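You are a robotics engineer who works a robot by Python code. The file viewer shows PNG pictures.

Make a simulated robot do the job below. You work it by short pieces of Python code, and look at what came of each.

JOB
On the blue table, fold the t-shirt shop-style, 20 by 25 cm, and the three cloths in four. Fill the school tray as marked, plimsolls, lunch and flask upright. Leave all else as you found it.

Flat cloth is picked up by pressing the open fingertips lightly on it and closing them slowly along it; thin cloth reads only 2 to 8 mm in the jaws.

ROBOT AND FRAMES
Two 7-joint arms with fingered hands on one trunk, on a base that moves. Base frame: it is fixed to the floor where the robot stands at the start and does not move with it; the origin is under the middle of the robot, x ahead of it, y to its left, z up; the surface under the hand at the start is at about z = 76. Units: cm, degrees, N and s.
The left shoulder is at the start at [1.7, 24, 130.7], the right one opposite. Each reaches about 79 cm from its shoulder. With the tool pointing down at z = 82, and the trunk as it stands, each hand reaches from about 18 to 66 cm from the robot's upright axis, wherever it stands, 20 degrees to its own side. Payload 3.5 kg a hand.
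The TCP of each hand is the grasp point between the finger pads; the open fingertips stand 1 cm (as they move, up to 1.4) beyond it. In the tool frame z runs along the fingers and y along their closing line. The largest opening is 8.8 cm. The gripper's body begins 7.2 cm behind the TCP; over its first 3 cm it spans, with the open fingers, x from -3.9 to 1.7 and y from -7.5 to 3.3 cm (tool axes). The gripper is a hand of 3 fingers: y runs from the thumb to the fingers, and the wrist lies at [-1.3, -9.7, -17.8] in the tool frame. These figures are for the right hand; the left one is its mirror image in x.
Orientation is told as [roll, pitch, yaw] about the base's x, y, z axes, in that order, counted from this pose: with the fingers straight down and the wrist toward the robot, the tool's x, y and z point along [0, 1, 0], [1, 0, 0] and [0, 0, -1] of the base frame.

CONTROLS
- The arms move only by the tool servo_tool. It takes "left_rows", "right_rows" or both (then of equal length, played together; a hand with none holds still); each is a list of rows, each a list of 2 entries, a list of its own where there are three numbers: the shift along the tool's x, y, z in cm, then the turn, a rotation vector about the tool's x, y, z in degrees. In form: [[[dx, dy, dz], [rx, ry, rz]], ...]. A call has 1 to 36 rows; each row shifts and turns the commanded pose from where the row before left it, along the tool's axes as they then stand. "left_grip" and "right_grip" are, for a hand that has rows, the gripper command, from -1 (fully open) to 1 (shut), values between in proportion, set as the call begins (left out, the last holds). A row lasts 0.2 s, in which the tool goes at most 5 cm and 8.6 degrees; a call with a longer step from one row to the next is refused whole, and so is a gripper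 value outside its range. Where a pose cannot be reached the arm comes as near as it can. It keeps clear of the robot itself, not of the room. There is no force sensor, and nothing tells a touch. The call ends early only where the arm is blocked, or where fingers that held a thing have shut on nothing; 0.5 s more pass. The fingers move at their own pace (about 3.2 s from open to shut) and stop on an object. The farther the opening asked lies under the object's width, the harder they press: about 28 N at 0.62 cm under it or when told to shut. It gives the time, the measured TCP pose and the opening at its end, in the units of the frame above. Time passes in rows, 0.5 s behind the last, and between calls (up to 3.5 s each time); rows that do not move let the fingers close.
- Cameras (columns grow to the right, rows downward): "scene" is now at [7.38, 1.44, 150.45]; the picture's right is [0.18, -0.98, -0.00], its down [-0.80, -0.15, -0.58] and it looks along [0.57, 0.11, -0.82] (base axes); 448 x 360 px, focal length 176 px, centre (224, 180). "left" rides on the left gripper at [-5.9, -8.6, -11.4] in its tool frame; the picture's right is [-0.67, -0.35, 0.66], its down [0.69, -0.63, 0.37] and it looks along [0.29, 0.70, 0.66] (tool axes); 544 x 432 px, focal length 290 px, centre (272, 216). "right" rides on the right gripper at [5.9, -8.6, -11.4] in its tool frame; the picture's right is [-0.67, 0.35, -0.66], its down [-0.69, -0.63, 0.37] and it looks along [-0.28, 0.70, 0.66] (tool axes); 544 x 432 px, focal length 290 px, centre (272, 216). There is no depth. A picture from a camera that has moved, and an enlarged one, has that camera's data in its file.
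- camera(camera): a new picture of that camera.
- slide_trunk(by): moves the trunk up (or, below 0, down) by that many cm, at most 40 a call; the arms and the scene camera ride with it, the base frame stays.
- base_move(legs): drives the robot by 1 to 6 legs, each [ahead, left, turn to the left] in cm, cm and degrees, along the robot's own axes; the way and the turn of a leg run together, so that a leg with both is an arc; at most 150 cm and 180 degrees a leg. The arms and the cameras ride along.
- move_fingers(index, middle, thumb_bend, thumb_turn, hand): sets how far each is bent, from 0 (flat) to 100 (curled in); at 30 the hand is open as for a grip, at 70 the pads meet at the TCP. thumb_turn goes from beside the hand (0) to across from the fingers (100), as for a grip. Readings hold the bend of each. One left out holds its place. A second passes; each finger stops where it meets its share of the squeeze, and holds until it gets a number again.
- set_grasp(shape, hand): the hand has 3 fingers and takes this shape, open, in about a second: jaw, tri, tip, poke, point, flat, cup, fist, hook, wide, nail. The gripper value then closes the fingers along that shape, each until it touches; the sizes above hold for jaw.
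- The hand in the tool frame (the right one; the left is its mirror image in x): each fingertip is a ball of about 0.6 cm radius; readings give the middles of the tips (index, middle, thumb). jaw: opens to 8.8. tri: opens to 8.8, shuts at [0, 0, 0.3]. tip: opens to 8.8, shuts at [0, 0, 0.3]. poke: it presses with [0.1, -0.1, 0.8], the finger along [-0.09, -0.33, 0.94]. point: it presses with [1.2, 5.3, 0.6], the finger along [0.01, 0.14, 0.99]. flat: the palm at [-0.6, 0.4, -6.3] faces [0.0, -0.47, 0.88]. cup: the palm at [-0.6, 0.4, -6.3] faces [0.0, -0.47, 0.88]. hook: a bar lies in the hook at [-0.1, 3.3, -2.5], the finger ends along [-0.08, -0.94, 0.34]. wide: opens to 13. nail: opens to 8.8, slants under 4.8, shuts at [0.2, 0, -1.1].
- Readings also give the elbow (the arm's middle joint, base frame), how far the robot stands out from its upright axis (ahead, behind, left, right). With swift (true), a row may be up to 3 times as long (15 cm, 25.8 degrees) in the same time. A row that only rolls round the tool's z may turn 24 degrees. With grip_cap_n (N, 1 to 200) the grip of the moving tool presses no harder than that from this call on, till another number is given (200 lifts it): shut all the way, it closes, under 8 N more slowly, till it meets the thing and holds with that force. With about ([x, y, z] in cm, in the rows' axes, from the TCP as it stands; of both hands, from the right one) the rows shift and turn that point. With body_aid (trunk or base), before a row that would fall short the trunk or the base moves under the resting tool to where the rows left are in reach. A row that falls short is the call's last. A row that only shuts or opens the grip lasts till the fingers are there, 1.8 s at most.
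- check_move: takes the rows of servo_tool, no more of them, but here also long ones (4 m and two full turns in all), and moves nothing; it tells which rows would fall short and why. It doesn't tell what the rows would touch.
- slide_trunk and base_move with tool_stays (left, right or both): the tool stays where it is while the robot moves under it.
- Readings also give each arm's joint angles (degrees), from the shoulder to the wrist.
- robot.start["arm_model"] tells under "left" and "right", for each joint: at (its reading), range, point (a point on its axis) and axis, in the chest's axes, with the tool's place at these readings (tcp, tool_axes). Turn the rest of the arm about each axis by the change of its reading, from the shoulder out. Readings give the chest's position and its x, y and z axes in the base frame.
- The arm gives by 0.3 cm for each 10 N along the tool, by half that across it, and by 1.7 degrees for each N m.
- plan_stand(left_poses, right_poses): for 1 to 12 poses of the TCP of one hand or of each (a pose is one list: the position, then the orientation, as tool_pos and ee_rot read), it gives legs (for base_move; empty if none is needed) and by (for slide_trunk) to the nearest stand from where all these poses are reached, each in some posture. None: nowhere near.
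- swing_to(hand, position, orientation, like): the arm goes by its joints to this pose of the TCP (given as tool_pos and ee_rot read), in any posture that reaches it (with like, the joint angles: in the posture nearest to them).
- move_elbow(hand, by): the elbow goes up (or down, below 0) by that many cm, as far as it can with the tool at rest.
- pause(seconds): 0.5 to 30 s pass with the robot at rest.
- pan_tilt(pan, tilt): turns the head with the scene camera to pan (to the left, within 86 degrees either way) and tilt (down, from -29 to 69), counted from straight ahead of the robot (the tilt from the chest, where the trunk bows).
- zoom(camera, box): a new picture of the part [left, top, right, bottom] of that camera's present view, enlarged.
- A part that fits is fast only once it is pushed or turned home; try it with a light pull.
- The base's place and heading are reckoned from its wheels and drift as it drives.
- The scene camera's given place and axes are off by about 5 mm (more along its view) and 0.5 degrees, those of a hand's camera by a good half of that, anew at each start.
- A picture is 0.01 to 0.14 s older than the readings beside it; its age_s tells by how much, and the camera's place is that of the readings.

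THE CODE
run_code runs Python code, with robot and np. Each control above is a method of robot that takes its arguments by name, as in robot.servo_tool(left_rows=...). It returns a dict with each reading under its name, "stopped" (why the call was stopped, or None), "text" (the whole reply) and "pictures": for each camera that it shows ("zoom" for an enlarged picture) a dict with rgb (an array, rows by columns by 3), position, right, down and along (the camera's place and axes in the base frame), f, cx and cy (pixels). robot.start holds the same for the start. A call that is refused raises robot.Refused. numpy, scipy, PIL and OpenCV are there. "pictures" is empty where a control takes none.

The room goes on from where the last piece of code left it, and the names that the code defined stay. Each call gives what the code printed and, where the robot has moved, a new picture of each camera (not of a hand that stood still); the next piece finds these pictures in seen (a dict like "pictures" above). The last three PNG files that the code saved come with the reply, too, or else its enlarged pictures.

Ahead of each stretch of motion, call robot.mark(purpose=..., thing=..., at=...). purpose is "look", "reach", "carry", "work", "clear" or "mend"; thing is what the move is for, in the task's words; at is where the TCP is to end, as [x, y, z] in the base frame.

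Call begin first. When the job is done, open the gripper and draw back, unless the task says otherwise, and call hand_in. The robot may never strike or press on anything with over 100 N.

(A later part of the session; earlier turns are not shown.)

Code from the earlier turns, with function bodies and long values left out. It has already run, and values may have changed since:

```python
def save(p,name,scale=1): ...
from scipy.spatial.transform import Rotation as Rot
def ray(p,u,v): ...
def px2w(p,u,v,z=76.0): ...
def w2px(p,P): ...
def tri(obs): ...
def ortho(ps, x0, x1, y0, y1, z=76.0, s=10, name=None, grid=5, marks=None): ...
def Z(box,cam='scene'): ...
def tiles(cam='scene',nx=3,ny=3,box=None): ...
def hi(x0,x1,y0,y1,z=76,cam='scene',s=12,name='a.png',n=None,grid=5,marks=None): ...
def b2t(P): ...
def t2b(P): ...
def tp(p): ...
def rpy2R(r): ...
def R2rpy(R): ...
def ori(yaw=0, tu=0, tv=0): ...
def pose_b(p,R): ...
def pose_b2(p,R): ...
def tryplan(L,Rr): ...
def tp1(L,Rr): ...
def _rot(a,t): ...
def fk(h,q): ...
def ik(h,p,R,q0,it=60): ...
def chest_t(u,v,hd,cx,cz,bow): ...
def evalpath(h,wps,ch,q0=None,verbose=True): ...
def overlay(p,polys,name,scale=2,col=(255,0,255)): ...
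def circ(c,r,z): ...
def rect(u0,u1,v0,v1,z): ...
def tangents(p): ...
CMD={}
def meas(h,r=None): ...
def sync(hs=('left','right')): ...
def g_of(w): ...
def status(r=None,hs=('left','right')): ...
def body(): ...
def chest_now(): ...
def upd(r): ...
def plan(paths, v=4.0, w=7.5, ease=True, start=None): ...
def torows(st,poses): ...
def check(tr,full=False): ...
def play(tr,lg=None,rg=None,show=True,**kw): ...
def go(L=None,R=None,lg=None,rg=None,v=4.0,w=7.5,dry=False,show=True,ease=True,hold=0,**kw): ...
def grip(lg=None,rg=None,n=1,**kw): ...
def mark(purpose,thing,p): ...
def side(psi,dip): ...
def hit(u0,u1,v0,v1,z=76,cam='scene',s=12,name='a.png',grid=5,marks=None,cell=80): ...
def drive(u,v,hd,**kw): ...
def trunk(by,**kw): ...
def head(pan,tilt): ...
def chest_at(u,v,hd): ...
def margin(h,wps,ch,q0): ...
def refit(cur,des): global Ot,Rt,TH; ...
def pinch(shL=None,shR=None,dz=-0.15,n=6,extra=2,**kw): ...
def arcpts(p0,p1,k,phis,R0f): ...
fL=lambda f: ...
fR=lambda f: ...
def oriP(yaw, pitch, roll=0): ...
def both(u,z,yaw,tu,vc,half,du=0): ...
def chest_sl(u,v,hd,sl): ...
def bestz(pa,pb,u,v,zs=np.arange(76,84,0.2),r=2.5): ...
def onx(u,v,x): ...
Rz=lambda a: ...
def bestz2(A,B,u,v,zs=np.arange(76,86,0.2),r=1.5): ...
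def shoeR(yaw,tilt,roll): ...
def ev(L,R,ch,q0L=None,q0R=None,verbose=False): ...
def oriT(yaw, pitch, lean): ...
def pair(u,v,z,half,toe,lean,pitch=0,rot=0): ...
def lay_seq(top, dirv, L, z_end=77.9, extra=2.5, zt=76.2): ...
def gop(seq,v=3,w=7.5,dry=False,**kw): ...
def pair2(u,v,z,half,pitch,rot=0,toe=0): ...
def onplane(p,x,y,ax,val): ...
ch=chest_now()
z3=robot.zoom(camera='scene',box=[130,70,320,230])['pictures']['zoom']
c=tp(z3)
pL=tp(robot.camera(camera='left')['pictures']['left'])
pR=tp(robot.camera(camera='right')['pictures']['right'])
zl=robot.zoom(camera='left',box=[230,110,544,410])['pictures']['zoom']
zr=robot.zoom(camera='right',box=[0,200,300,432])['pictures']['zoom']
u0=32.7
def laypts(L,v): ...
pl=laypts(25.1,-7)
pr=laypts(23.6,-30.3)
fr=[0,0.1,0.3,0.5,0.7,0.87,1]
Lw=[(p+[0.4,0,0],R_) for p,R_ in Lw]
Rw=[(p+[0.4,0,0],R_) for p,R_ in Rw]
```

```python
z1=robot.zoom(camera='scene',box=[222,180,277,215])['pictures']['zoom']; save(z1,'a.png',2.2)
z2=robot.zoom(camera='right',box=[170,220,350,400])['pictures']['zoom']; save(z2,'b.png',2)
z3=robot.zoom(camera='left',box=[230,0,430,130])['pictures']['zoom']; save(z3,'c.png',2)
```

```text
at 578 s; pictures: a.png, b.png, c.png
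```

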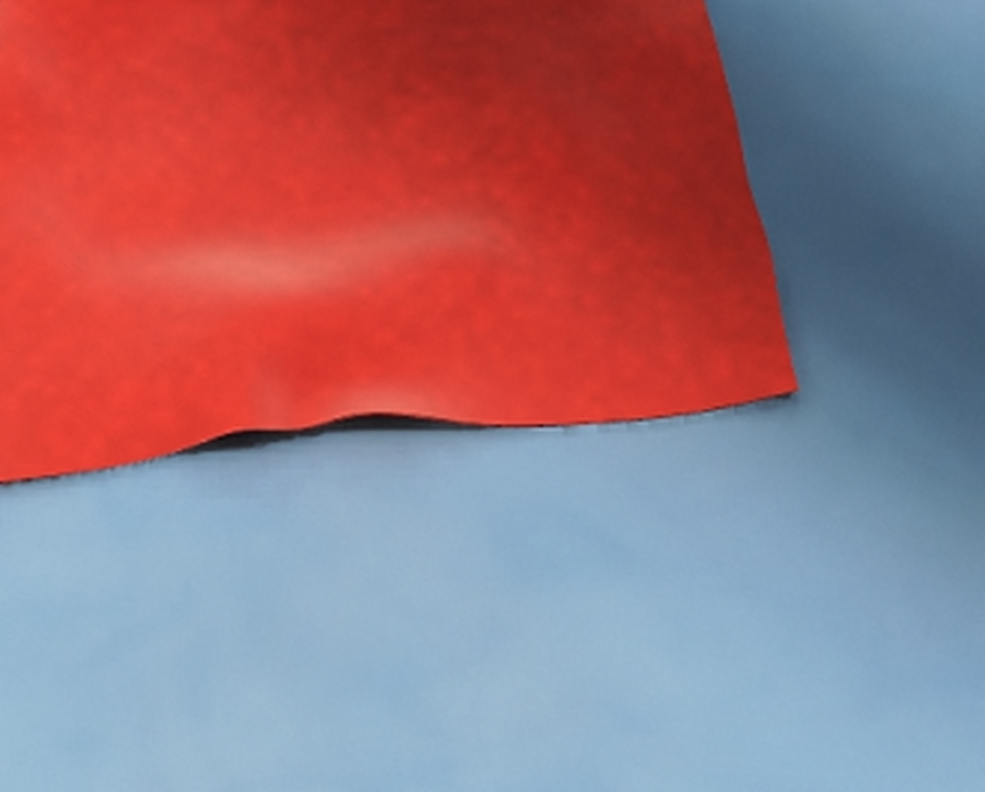

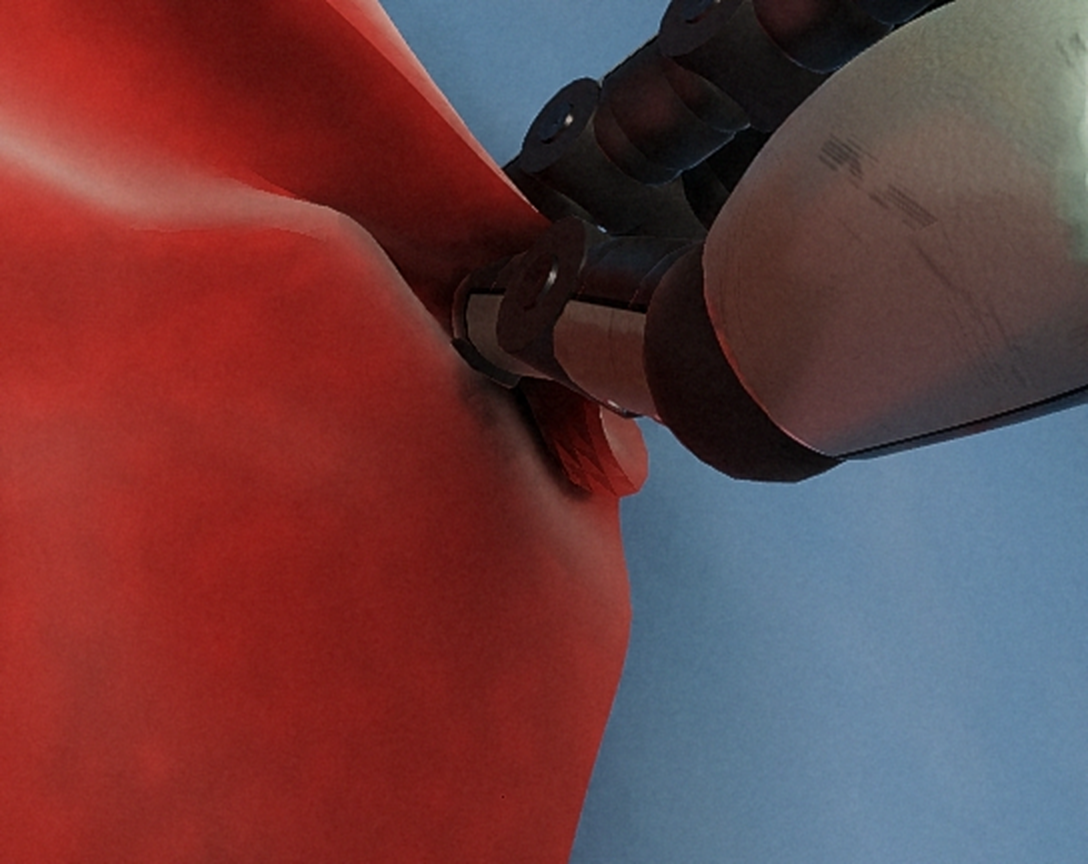

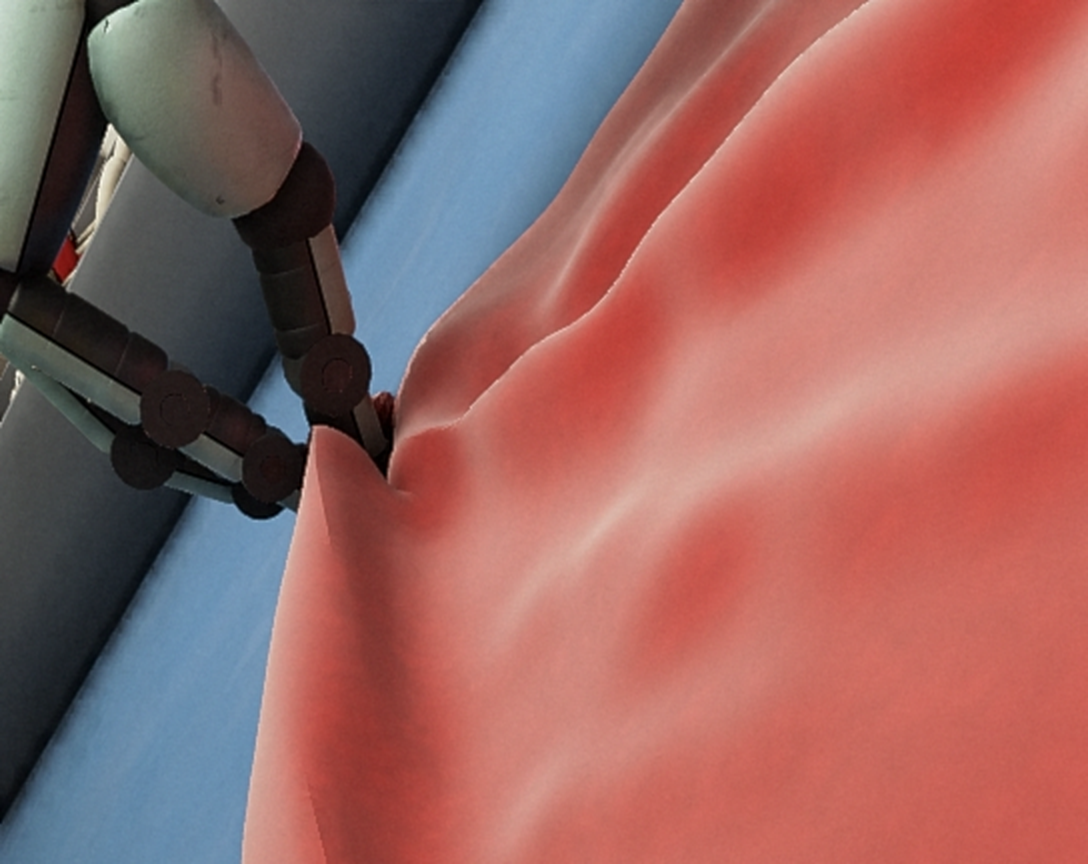

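```python
pl,Rl=CMD['left']; pr,Rr_=CMD['right']
go(R=[(pr+[2.0,-0.2,-0.1],Rr_)],v=1.2,show=False)
pr,Rr_=CMD['right']
mark('clear','red cloth',pr+[1,0,5])
trl=[(pl+np.array(d),Rl) for d in ([0,0.1,0],[0,0.3,0.1],[0,0.5,0.3],[0,0.7,0.6],[0,0.8,1.2],[-0.2,0.8,2.4],[-0.6,0.8,4],[-1,0.8,5])]
trr=[(pr+np.array(d),Rr_) for d in ([0.2,0,0],[0.5,0,0.1],[0.9,0,0.3],[1.2,0,0.6],[1.4,0,1.2],[1.4,0,2.4],[1.2,0,4],[0.8,0,5])]
play({'left':trl,'right':trr},lg=g_of(3.2),rg=g_of(3.2))
ts=hit(26,68,-42,4,z=76.3,s=20,name='a.png')
```

```text
left p [58.84 -6.27 82.89] dev [-0.06 -0.07  0.09] rdev 0.3 w 3.24 q [ 64  37 -37  54 121 -65 -59] elb [25 15 99]
    tips [[58.92, -8.44, 83.16], [60.21, -8.07, 83.49], [58.48, -4.23, 81.93]] bend [55.0, 55.0, 56.0, 100.0]
right p [ 61.22 -30.63  82.76] dev [ 0.02 -0.13  0.06] rdev 0.3 w 3.27 q [ 65  32 -52  76  34 -65  76] elb [ 25 -53  98]
    tips [[63.38, -29.91, 83.18], [63.47, -31.38, 83.22], [59.13, -30.75, 81.79]] bend [55.0, 55.0, 56.0, 100.0]
at 581 s; pictures: scene, right, left, a.png
```

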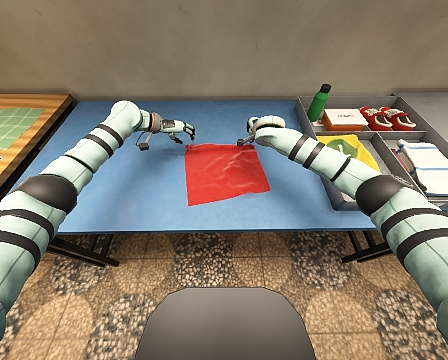

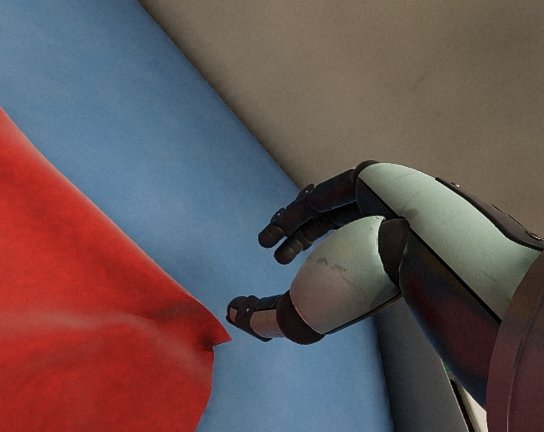

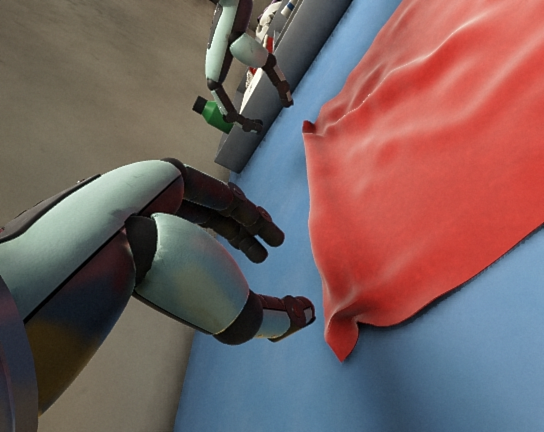

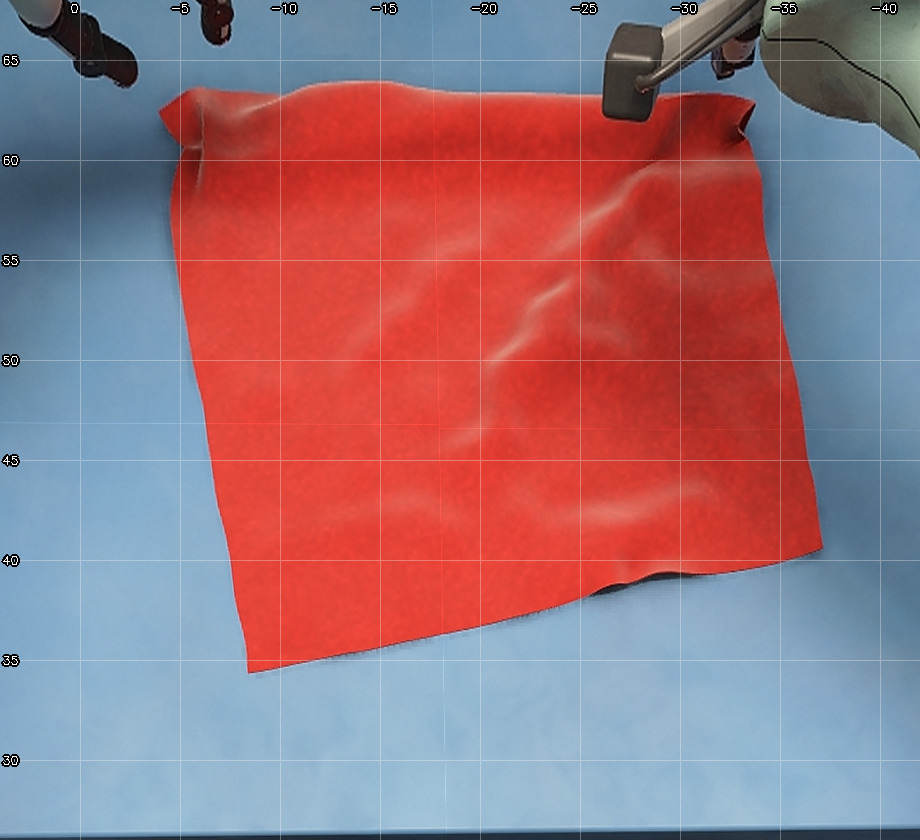

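```python
z2=robot.zoom(camera='right',box=[130,290,280,432])['pictures']['zoom']; save(z2,'a.png',2)
z3=robot.zoom(camera='left',box=[280,250,430,380])['pictures']['zoom']; save(z3,'b.png',2)
z1=robot.zoom(camera='scene',box=[232,136,277,180])['pictures']['zoom']; save(z1,'c.png',2.2)
```

```text
at 581 s; pictures: a.png, b.png, c.png
```

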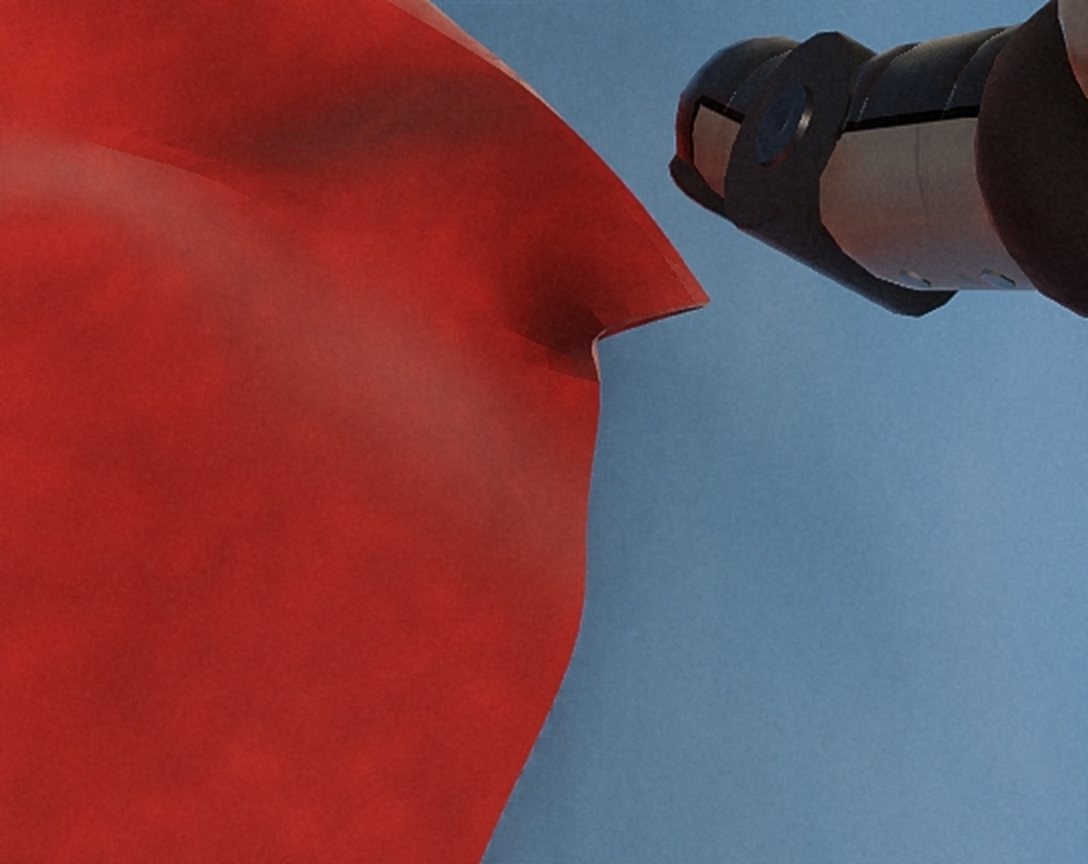

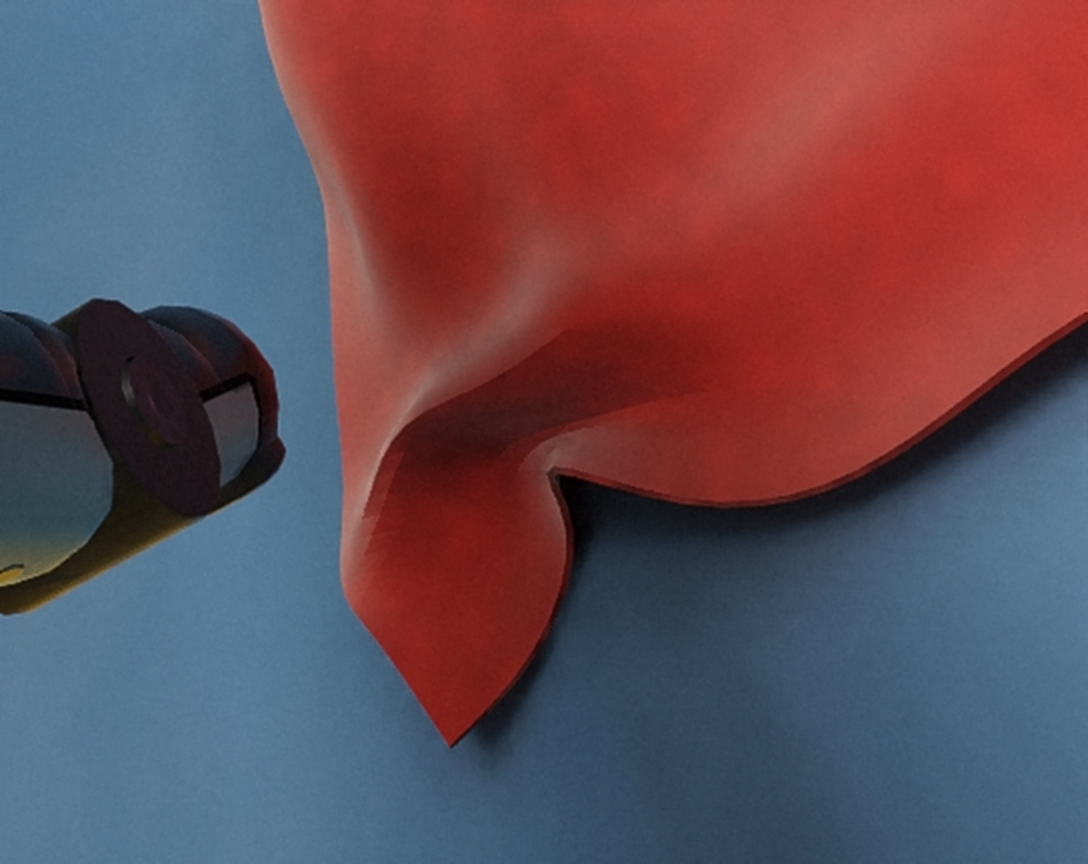

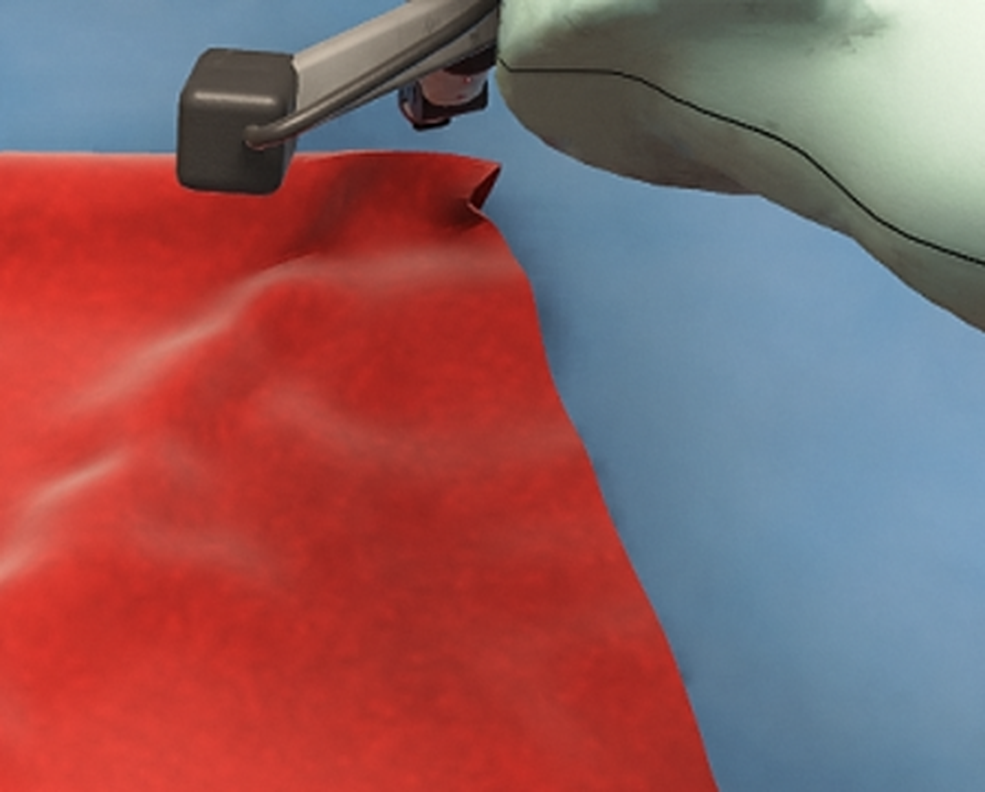

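```python
b=tp(z3); a=tp(z2)
print('A by left cam',px2w(b,452/2,745/2,76.4))
pLc=tp(robot.camera(camera='left')['pictures']['left']); pRc=tp(robot.camera(camera='right')['pictures']['right'])
print('left hem by left cam',px2w(pLc,543,221,76.3),px2w(pLc,480,268,76.3))
print('right hem by right cam',px2w(pRc,196,431,76.3))
ML=np.array([49.3,-7.6,76.85]); MR=np.array([54.7,-32.7,76.85])
Lw=[((55,-6.5,84),oriP(-35,10)),(ML+[0,0,4.5],ori(11))]
Rw=[((57.5,-31.8,83),oriP(8,8)),(MR+[0,0,4.5],ori(11))]
evalpath('left',Lw+[(ML,ori(11)),((50,-7,92),ori(2))],ch,np.array([64,37,-37,54,121,-65,-59.])); evalpath('right',Rw+[(MR,ori(11)),((50,-33,92),ori(2))],ch,np.array([65,32,-52,76,34,-65,76.]));
tr=go(L=Lw,R=Rw,dry=True)
```

```text
A by left cam [62.279808   -4.15135447 76.4       ]
left hem by left cam [49.72088924 -5.78468856 76.3       ] [52.67704452 -5.2992789  76.3       ]
right hem by right cam [ 56.59802596 -34.08349224  76.3       ]
left [55.  -6.5 84. ] err 0.0 0 q [ 68  52 -61  87  73 -45  30] elb [ 24  20 103] wr [ 45   2 100]
left [49.3 -7.6 81.4] err 0.0 0 q [ 66  42 -60  98  62 -98 108] elb [ 25  16 100] wr [40 -8 99]
left [49.3 -7.6 76.8] err 0.0 0 q [ 62  40 -62  94  55 -92 106] elb [24 16 98] wr [40 -8 95]
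left [50 -7 92] err 0.0 0 q [  74   49  -54  103   77 -102   97] elb [ 26  18 106] wr [ 40  -6 110]
right [ 57.5 -31.8  83. ] err 0.0 0 q [ 65  37 -51  82  51 -72  69] elb [ 25 -55  99] wr [ 46 -35  99]
right [ 54.7 -32.7  81.4] err 0.0 0 q [ 65  39 -52  83  61 -76  65] elb [ 25 -56  99] wr [ 45 -36  99]
right [ 54.7 -32.7  76.8] err 0.0 0 q [ 62  36 -54  78  56 -69  63] elb [ 24 -55  97] wr [ 45 -36  95]
right [ 50 -33  92] err 0.0 0 q [  70   45  -46  102   75 -104   91] elb [ 25 -58 103] wr [ 40 -35 110]
13 rows: every row is in reach
left fingertips at the last pose, as now bent (base frame): [[50.8, 2.6, 81.1], [50.3, 3.9, 81.1], [46.5, 1.3, 81.1]]
right fingertips at the last pose, as now bent (base frame): [[60.9, -19.8, 81.1], [61.5, -21.1, 81.1], [57.0, -22.1, 81.1]]
at 581 s; pictures: scene
```

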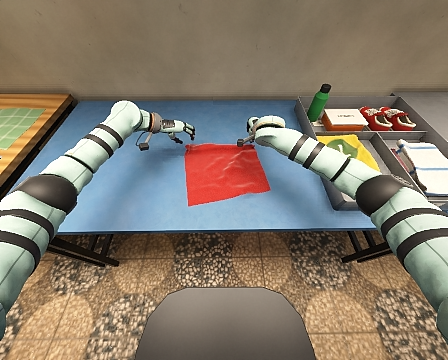

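```python
mark('reach','red cloth',ML)
Lw=[((55,-6.5,84),oriP(-35,10)),(ML+[0.1,0,3.5],ori(9)),(ML,ori(11))]
Rw=[((57.5,-31.8,83),oriP(8,8)),(MR+[0.1,0,3.5],ori(11)),(MR,ori(11))]
go(L=Lw,R=Rw,v=[3,3,1.3],w=8)
z2=robot.zoom(camera='right',box=[130,180,380,400])['pictures']['zoom']; save(z2,'a.png',1.6)
z3=robot.zoom(camera='left',box=[164,180,414,400])['pictures']['zoom']; save(z3,'b.png',1.6)
```

```text
left p [49.28 -7.74 77.02] dev [-0.02 -0.14  0.17] rdev 0.3 w 3.27 q [ 58  37 -55  94  53 -96 103] elb [23 15 96]
    tips [[51.43, -7.78, 76.7], [51.11, -6.38, 76.74], [46.94, -8.18, 76.7]] bend [56.0, 56.0, 55.0, 100.0]
right p [ 54.69 -32.78  77.05] dev [-0.01 -0.08  0.2 ] rdev 0.3 w 3.29 q [ 62  37 -53  79  56 -70  63] elb [ 24 -55  97]
    tips [[56.77, -31.79, 76.77], [57.05, -33.24, 76.82], [52.44, -33.19, 76.77]] bend [55.0, 56.0, 55.0, 100.0]
at 585 s; pictures: scene, right, left, a.png, b.png
```

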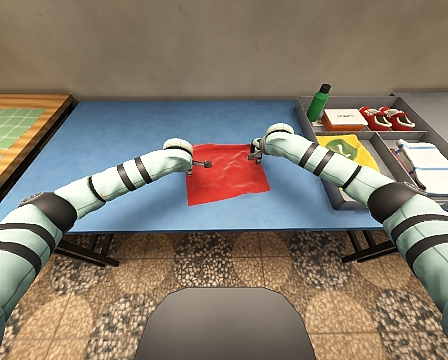

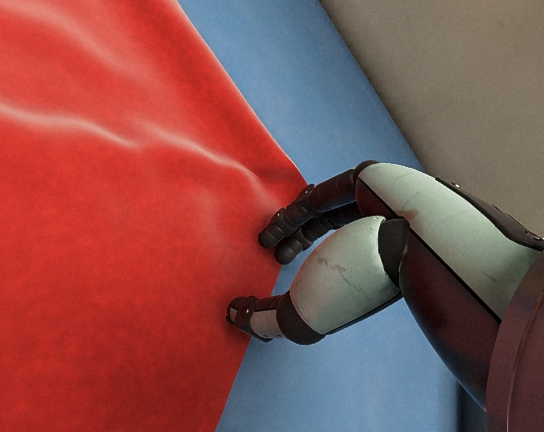

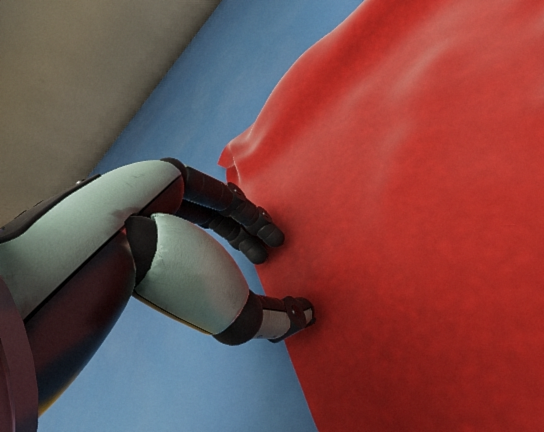

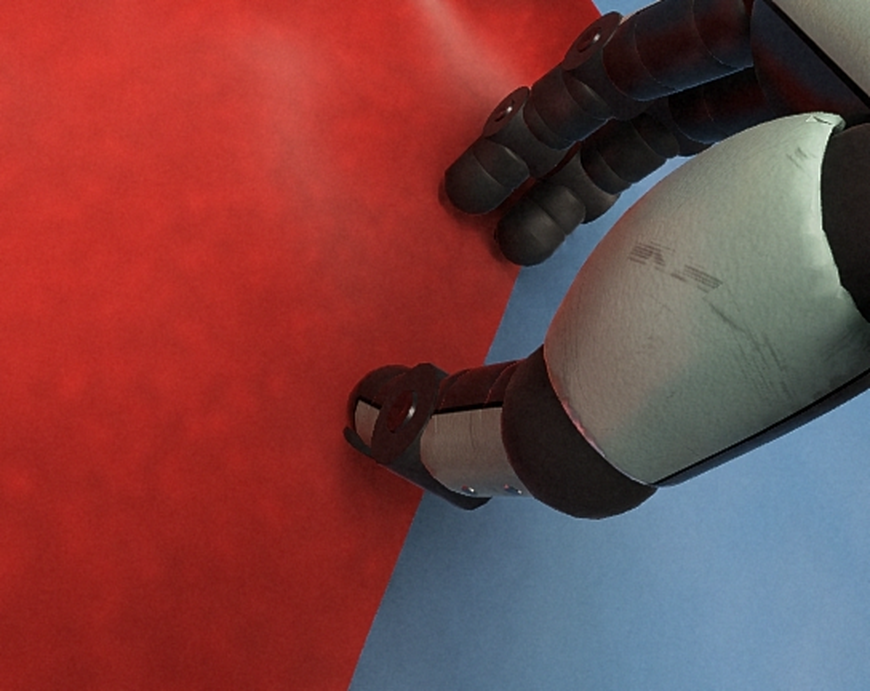

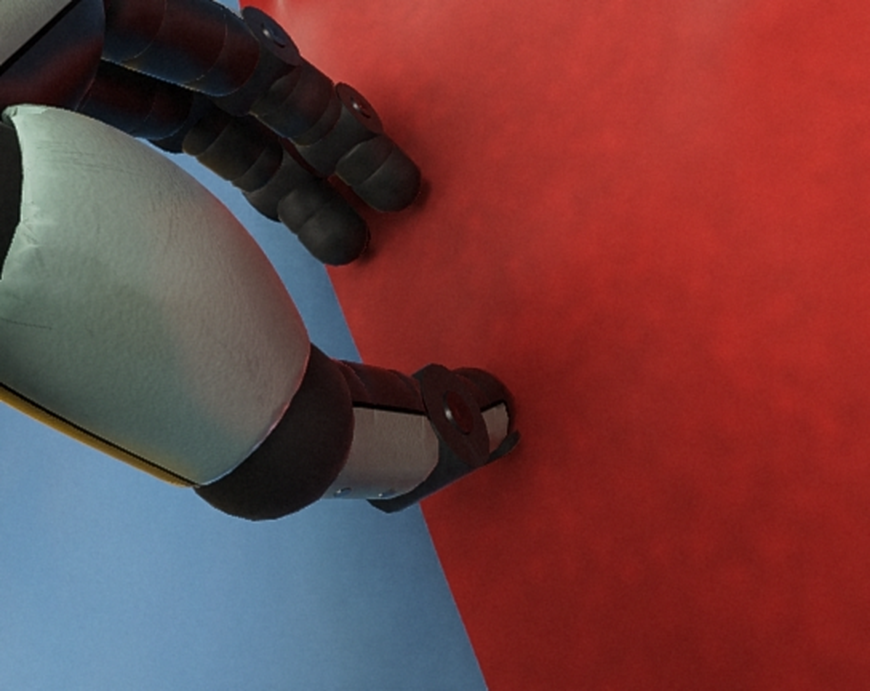

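```python
pinch(0,0,dz=-0.1)
z2=robot.zoom(camera='right',box=[130,180,380,400])['pictures']['zoom']; save(z2,'a.png',1.6)
z3=robot.zoom(camera='left',box=[164,180,414,400])['pictures']['zoom']; save(z3,'b.png',1.6)
```

```text
left p [49.33 -7.74 77.05] dev [ 0.03 -0.14  0.3 ] rdev 0.3 w 0.0 q [ 58  37 -55  94  53 -96 103] elb [23 15 96]
    tips [[49.73, -8.28, 76.66], [48.86, -6.94, 76.72], [48.93, -7.92, 76.76]] bend [69.0, 72.0, 70.0, 100.0]
right p [ 54.69 -32.76  76.88] dev [-0.01 -0.06  0.13] rdev 0.3 w 0.0 q [ 62  36 -53  79  56 -70  63] elb [ 24 -55  97]
    tips [[54.3, -32.36, 76.68], [54.11, -33.72, 76.98], [55.43, -32.84, 76.84]] bend [72.0, 75.0, 70.0, 100.0]
at 589 s; pictures: scene, right, left, a.png, b.png
```

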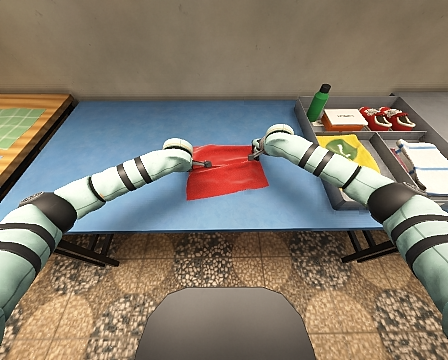

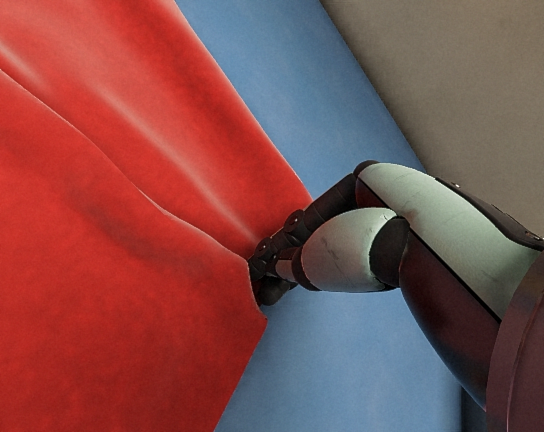

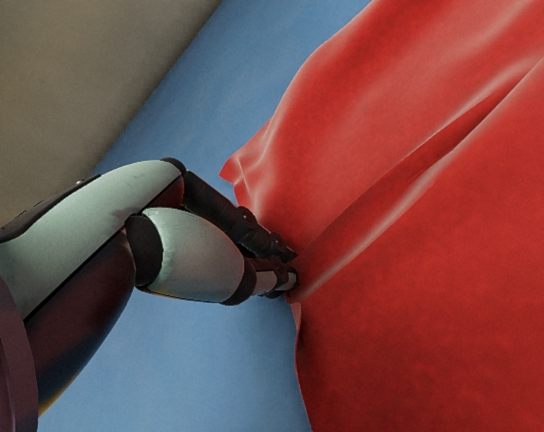

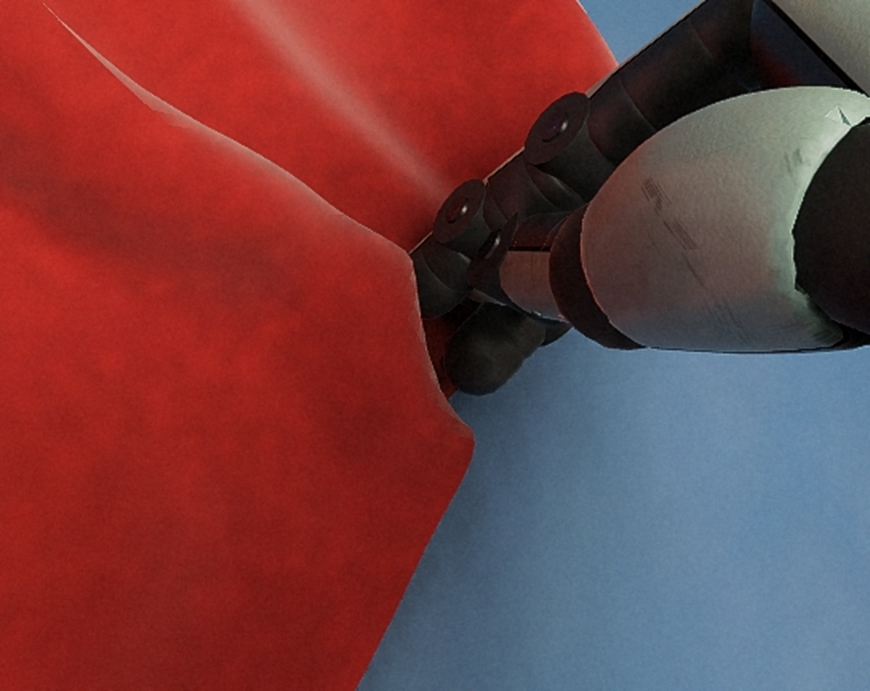

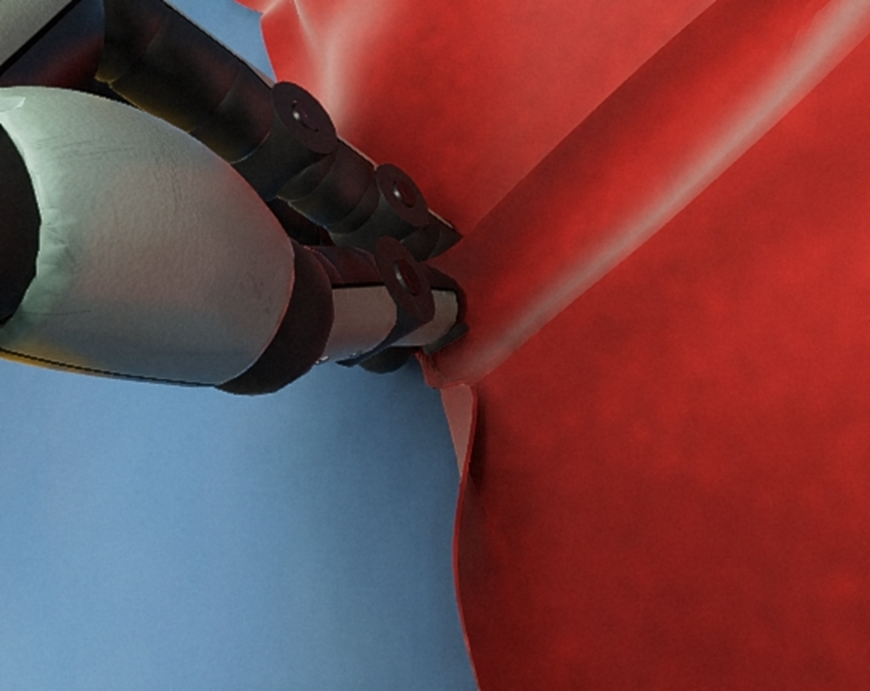

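```python
ts=hit(30,68,-42,0,z=76.3,s=22,name='a.png')
pRc=tp(robot.camera(camera='right')['pictures']['right']); save(pRc,'b.png',2)
z1=robot.zoom(camera='scene',box=[225,136,280,180])['pictures']['zoom']; save(z1,'c.png',2.2)
```

```text
at 589 s; pictures: a.png, b.png, c.png
```

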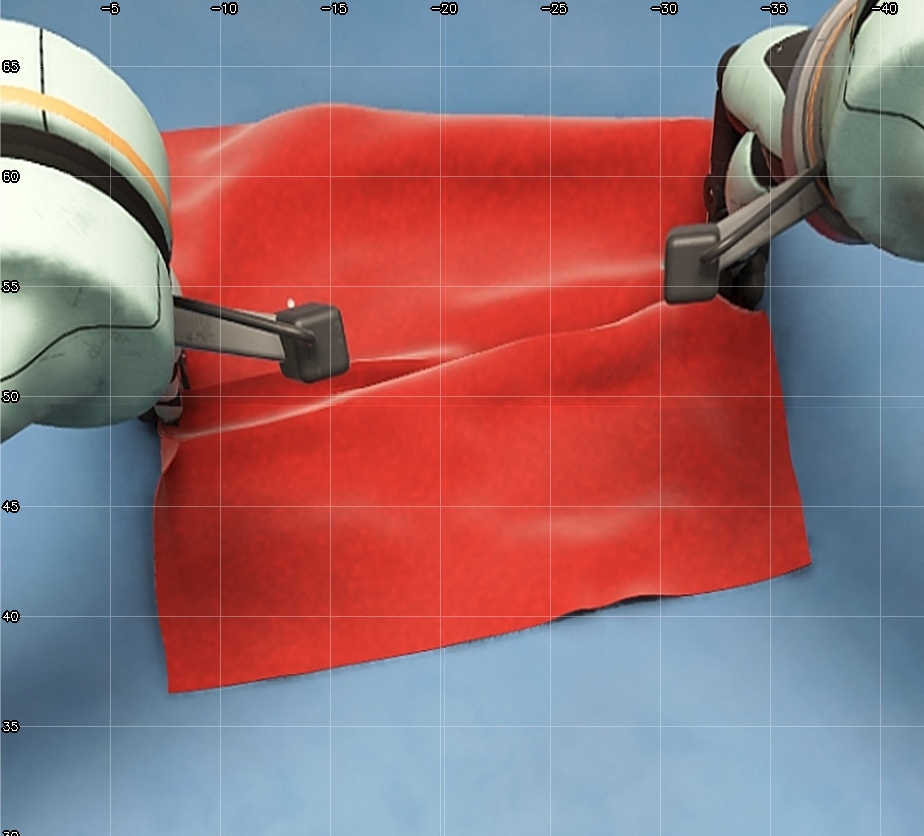

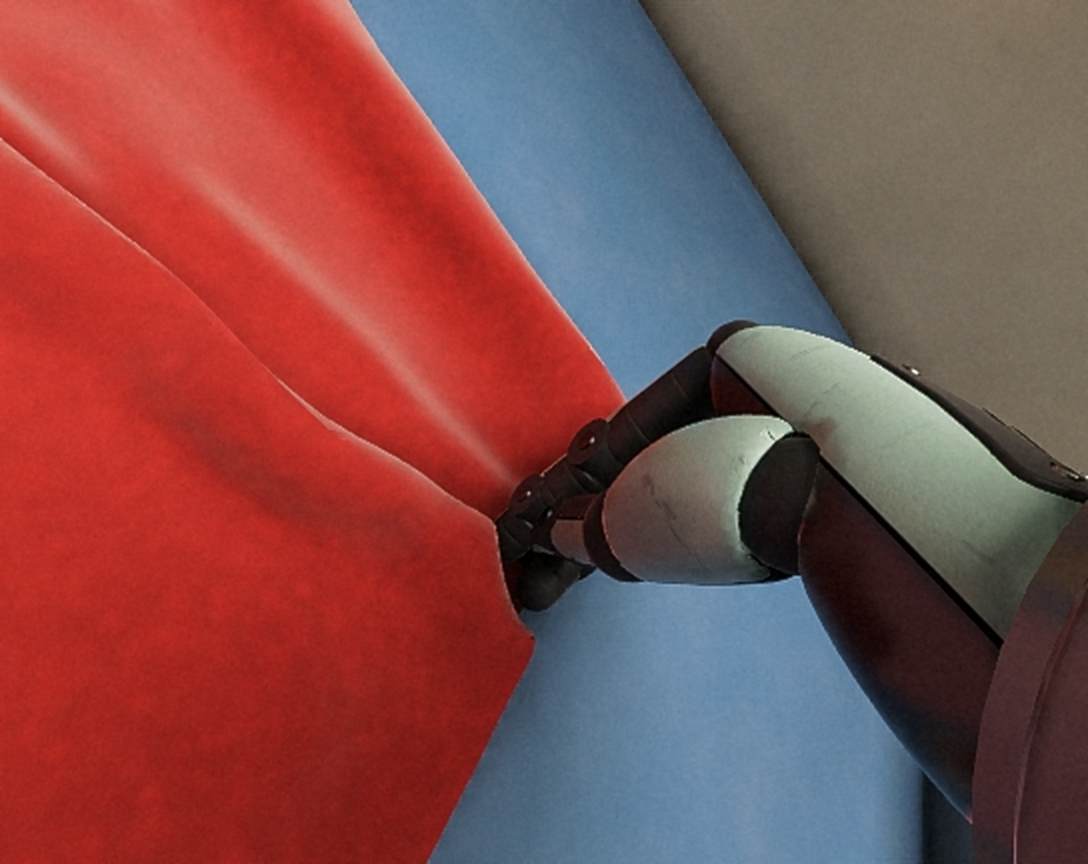

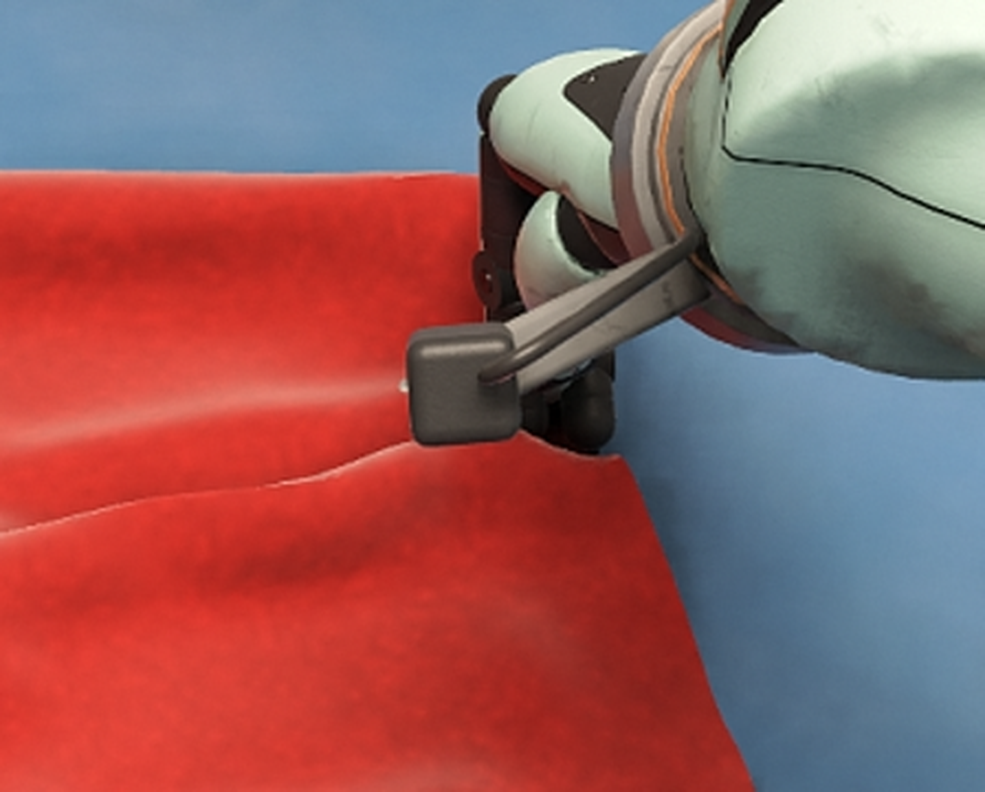

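```python
pr,Rr_=CMD['right']
mark('mend','red cloth',pr+[0,0,2.6])
go(R=[(pr+[0,0,2.6],Rr_)],v=1.3)
pRc=tp(robot.camera(camera='right')['pictures']['right']); save(pRc,'b.png',2)
z1=robot.zoom(camera='scene',box=[225,136,280,180])['pictures']['zoom']; save(z1,'c.png',2.2)
```

```text
right p [ 54.65 -32.82  79.38] dev [-0.05 -0.12  0.03] rdev 0.3 w 0.0 q [ 64  39 -54  82  59 -73  65] elb [ 24 -56  98]
    tips [[54.62, -32.27, 79.04], [54.13, -33.88, 79.52], [55.08, -33.02, 79.21]] bend [71.0, 75.0, 70.0, 100.0]
at 591 s; pictures: scene, right, b.png, c.png
```

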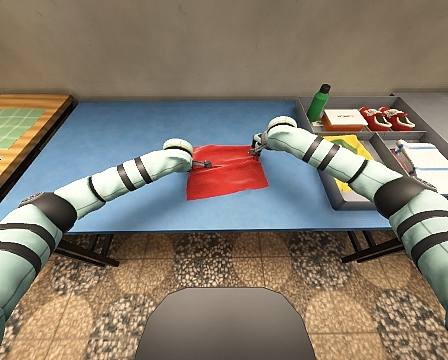

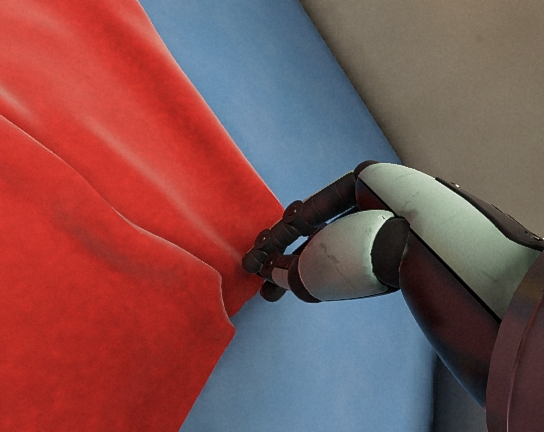

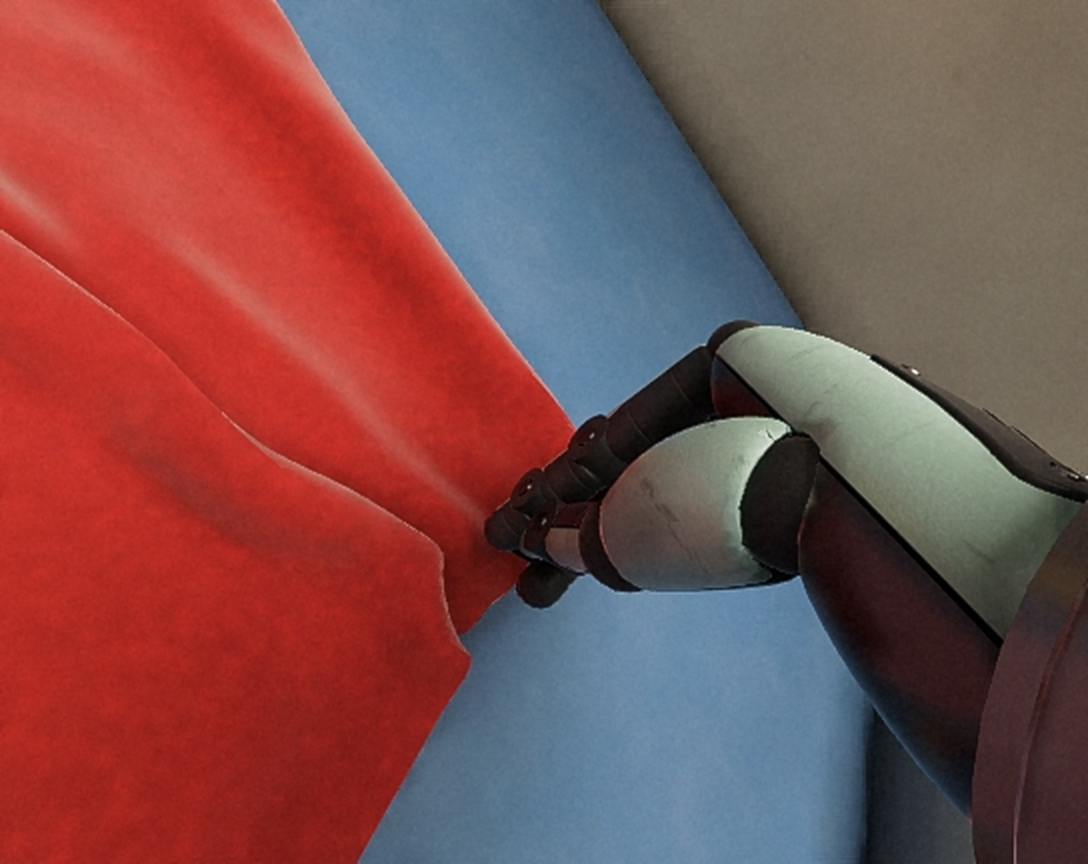

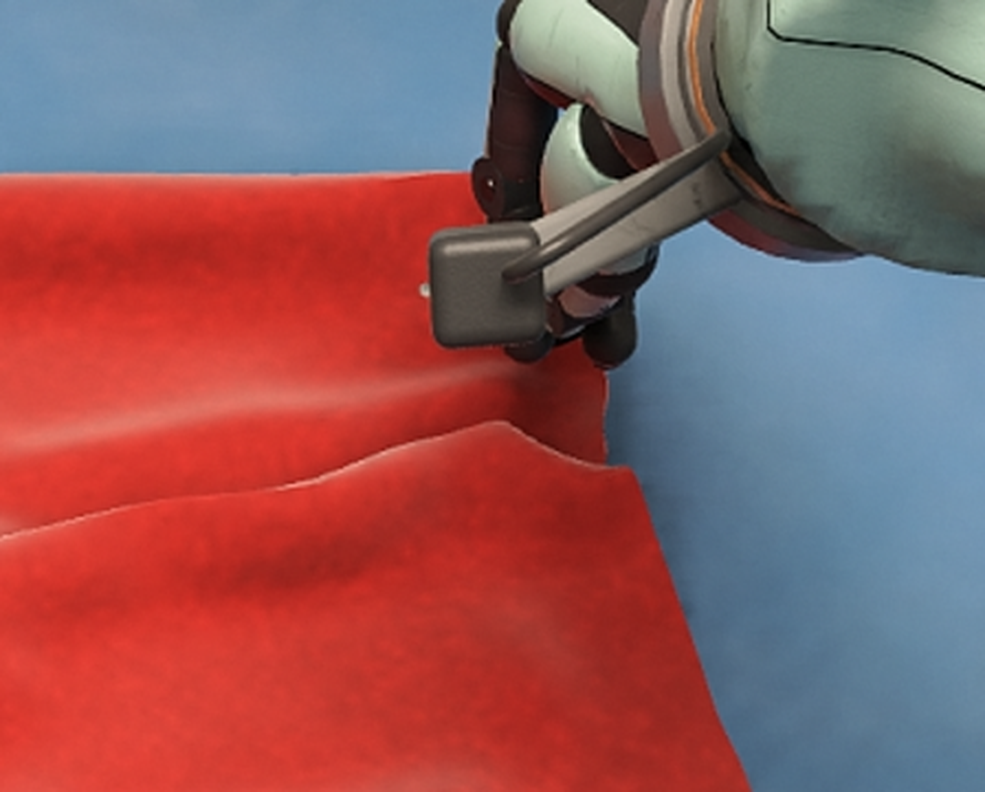

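```python
S0=np.array([46.2,-33.4,76.9]); S1=S0+[-6.5,-0.6,0]
mark('mend','red cloth',S1+[6,1,3])
go(R=[((52.5,-32.9,80.6),ori(10)),((47.5,-33.3,80.2),ori(10)),(S0+[0.1,0,1.3],ori(10)),(S0,ori(10))],rg=g_of(3.8),v=[1.6,1.6,1.4,1.0])
go(R=[(S1,ori(6)),(S1+[0,0,1.5],ori(6)),(S1+[3,0.6,4],ori(5))],v=[1.5,1.2,2])
ts=hit(28,68,-42,0,z=76.3,s=22,name='a.png')
pRc=tp(robot.camera(camera='right')['pictures']['right']); save(pRc,'b.png',2)
```

```text
right p [ 46.15 -33.54  77.08] dev [-0.05 -0.14  0.18] rdev 0.2 w 3.73 q [ 53  45 -54 103  53 -81  79] elb [ 20 -60  96]
    tips [[48.53, -32.58, 76.66], [48.78, -33.99, 76.76], [43.54, -34.03, 76.8]] bend [52.0, 53.0, 53.0, 100.0]
right p [ 42.68 -33.5   80.91] dev [-0.02 -0.1   0.01] rdev 0.4 w 3.81 q [ 53  47 -51 115  58 -96  93] elb [ 20 -61  97]
    tips [[45.13, -32.74, 80.48], [45.27, -34.18, 80.57], [40.06, -33.72, 80.68]] bend [52.0, 53.0, 52.0, 100.0]
at 596 s; pictures: scene, right, a.png, b.png
```

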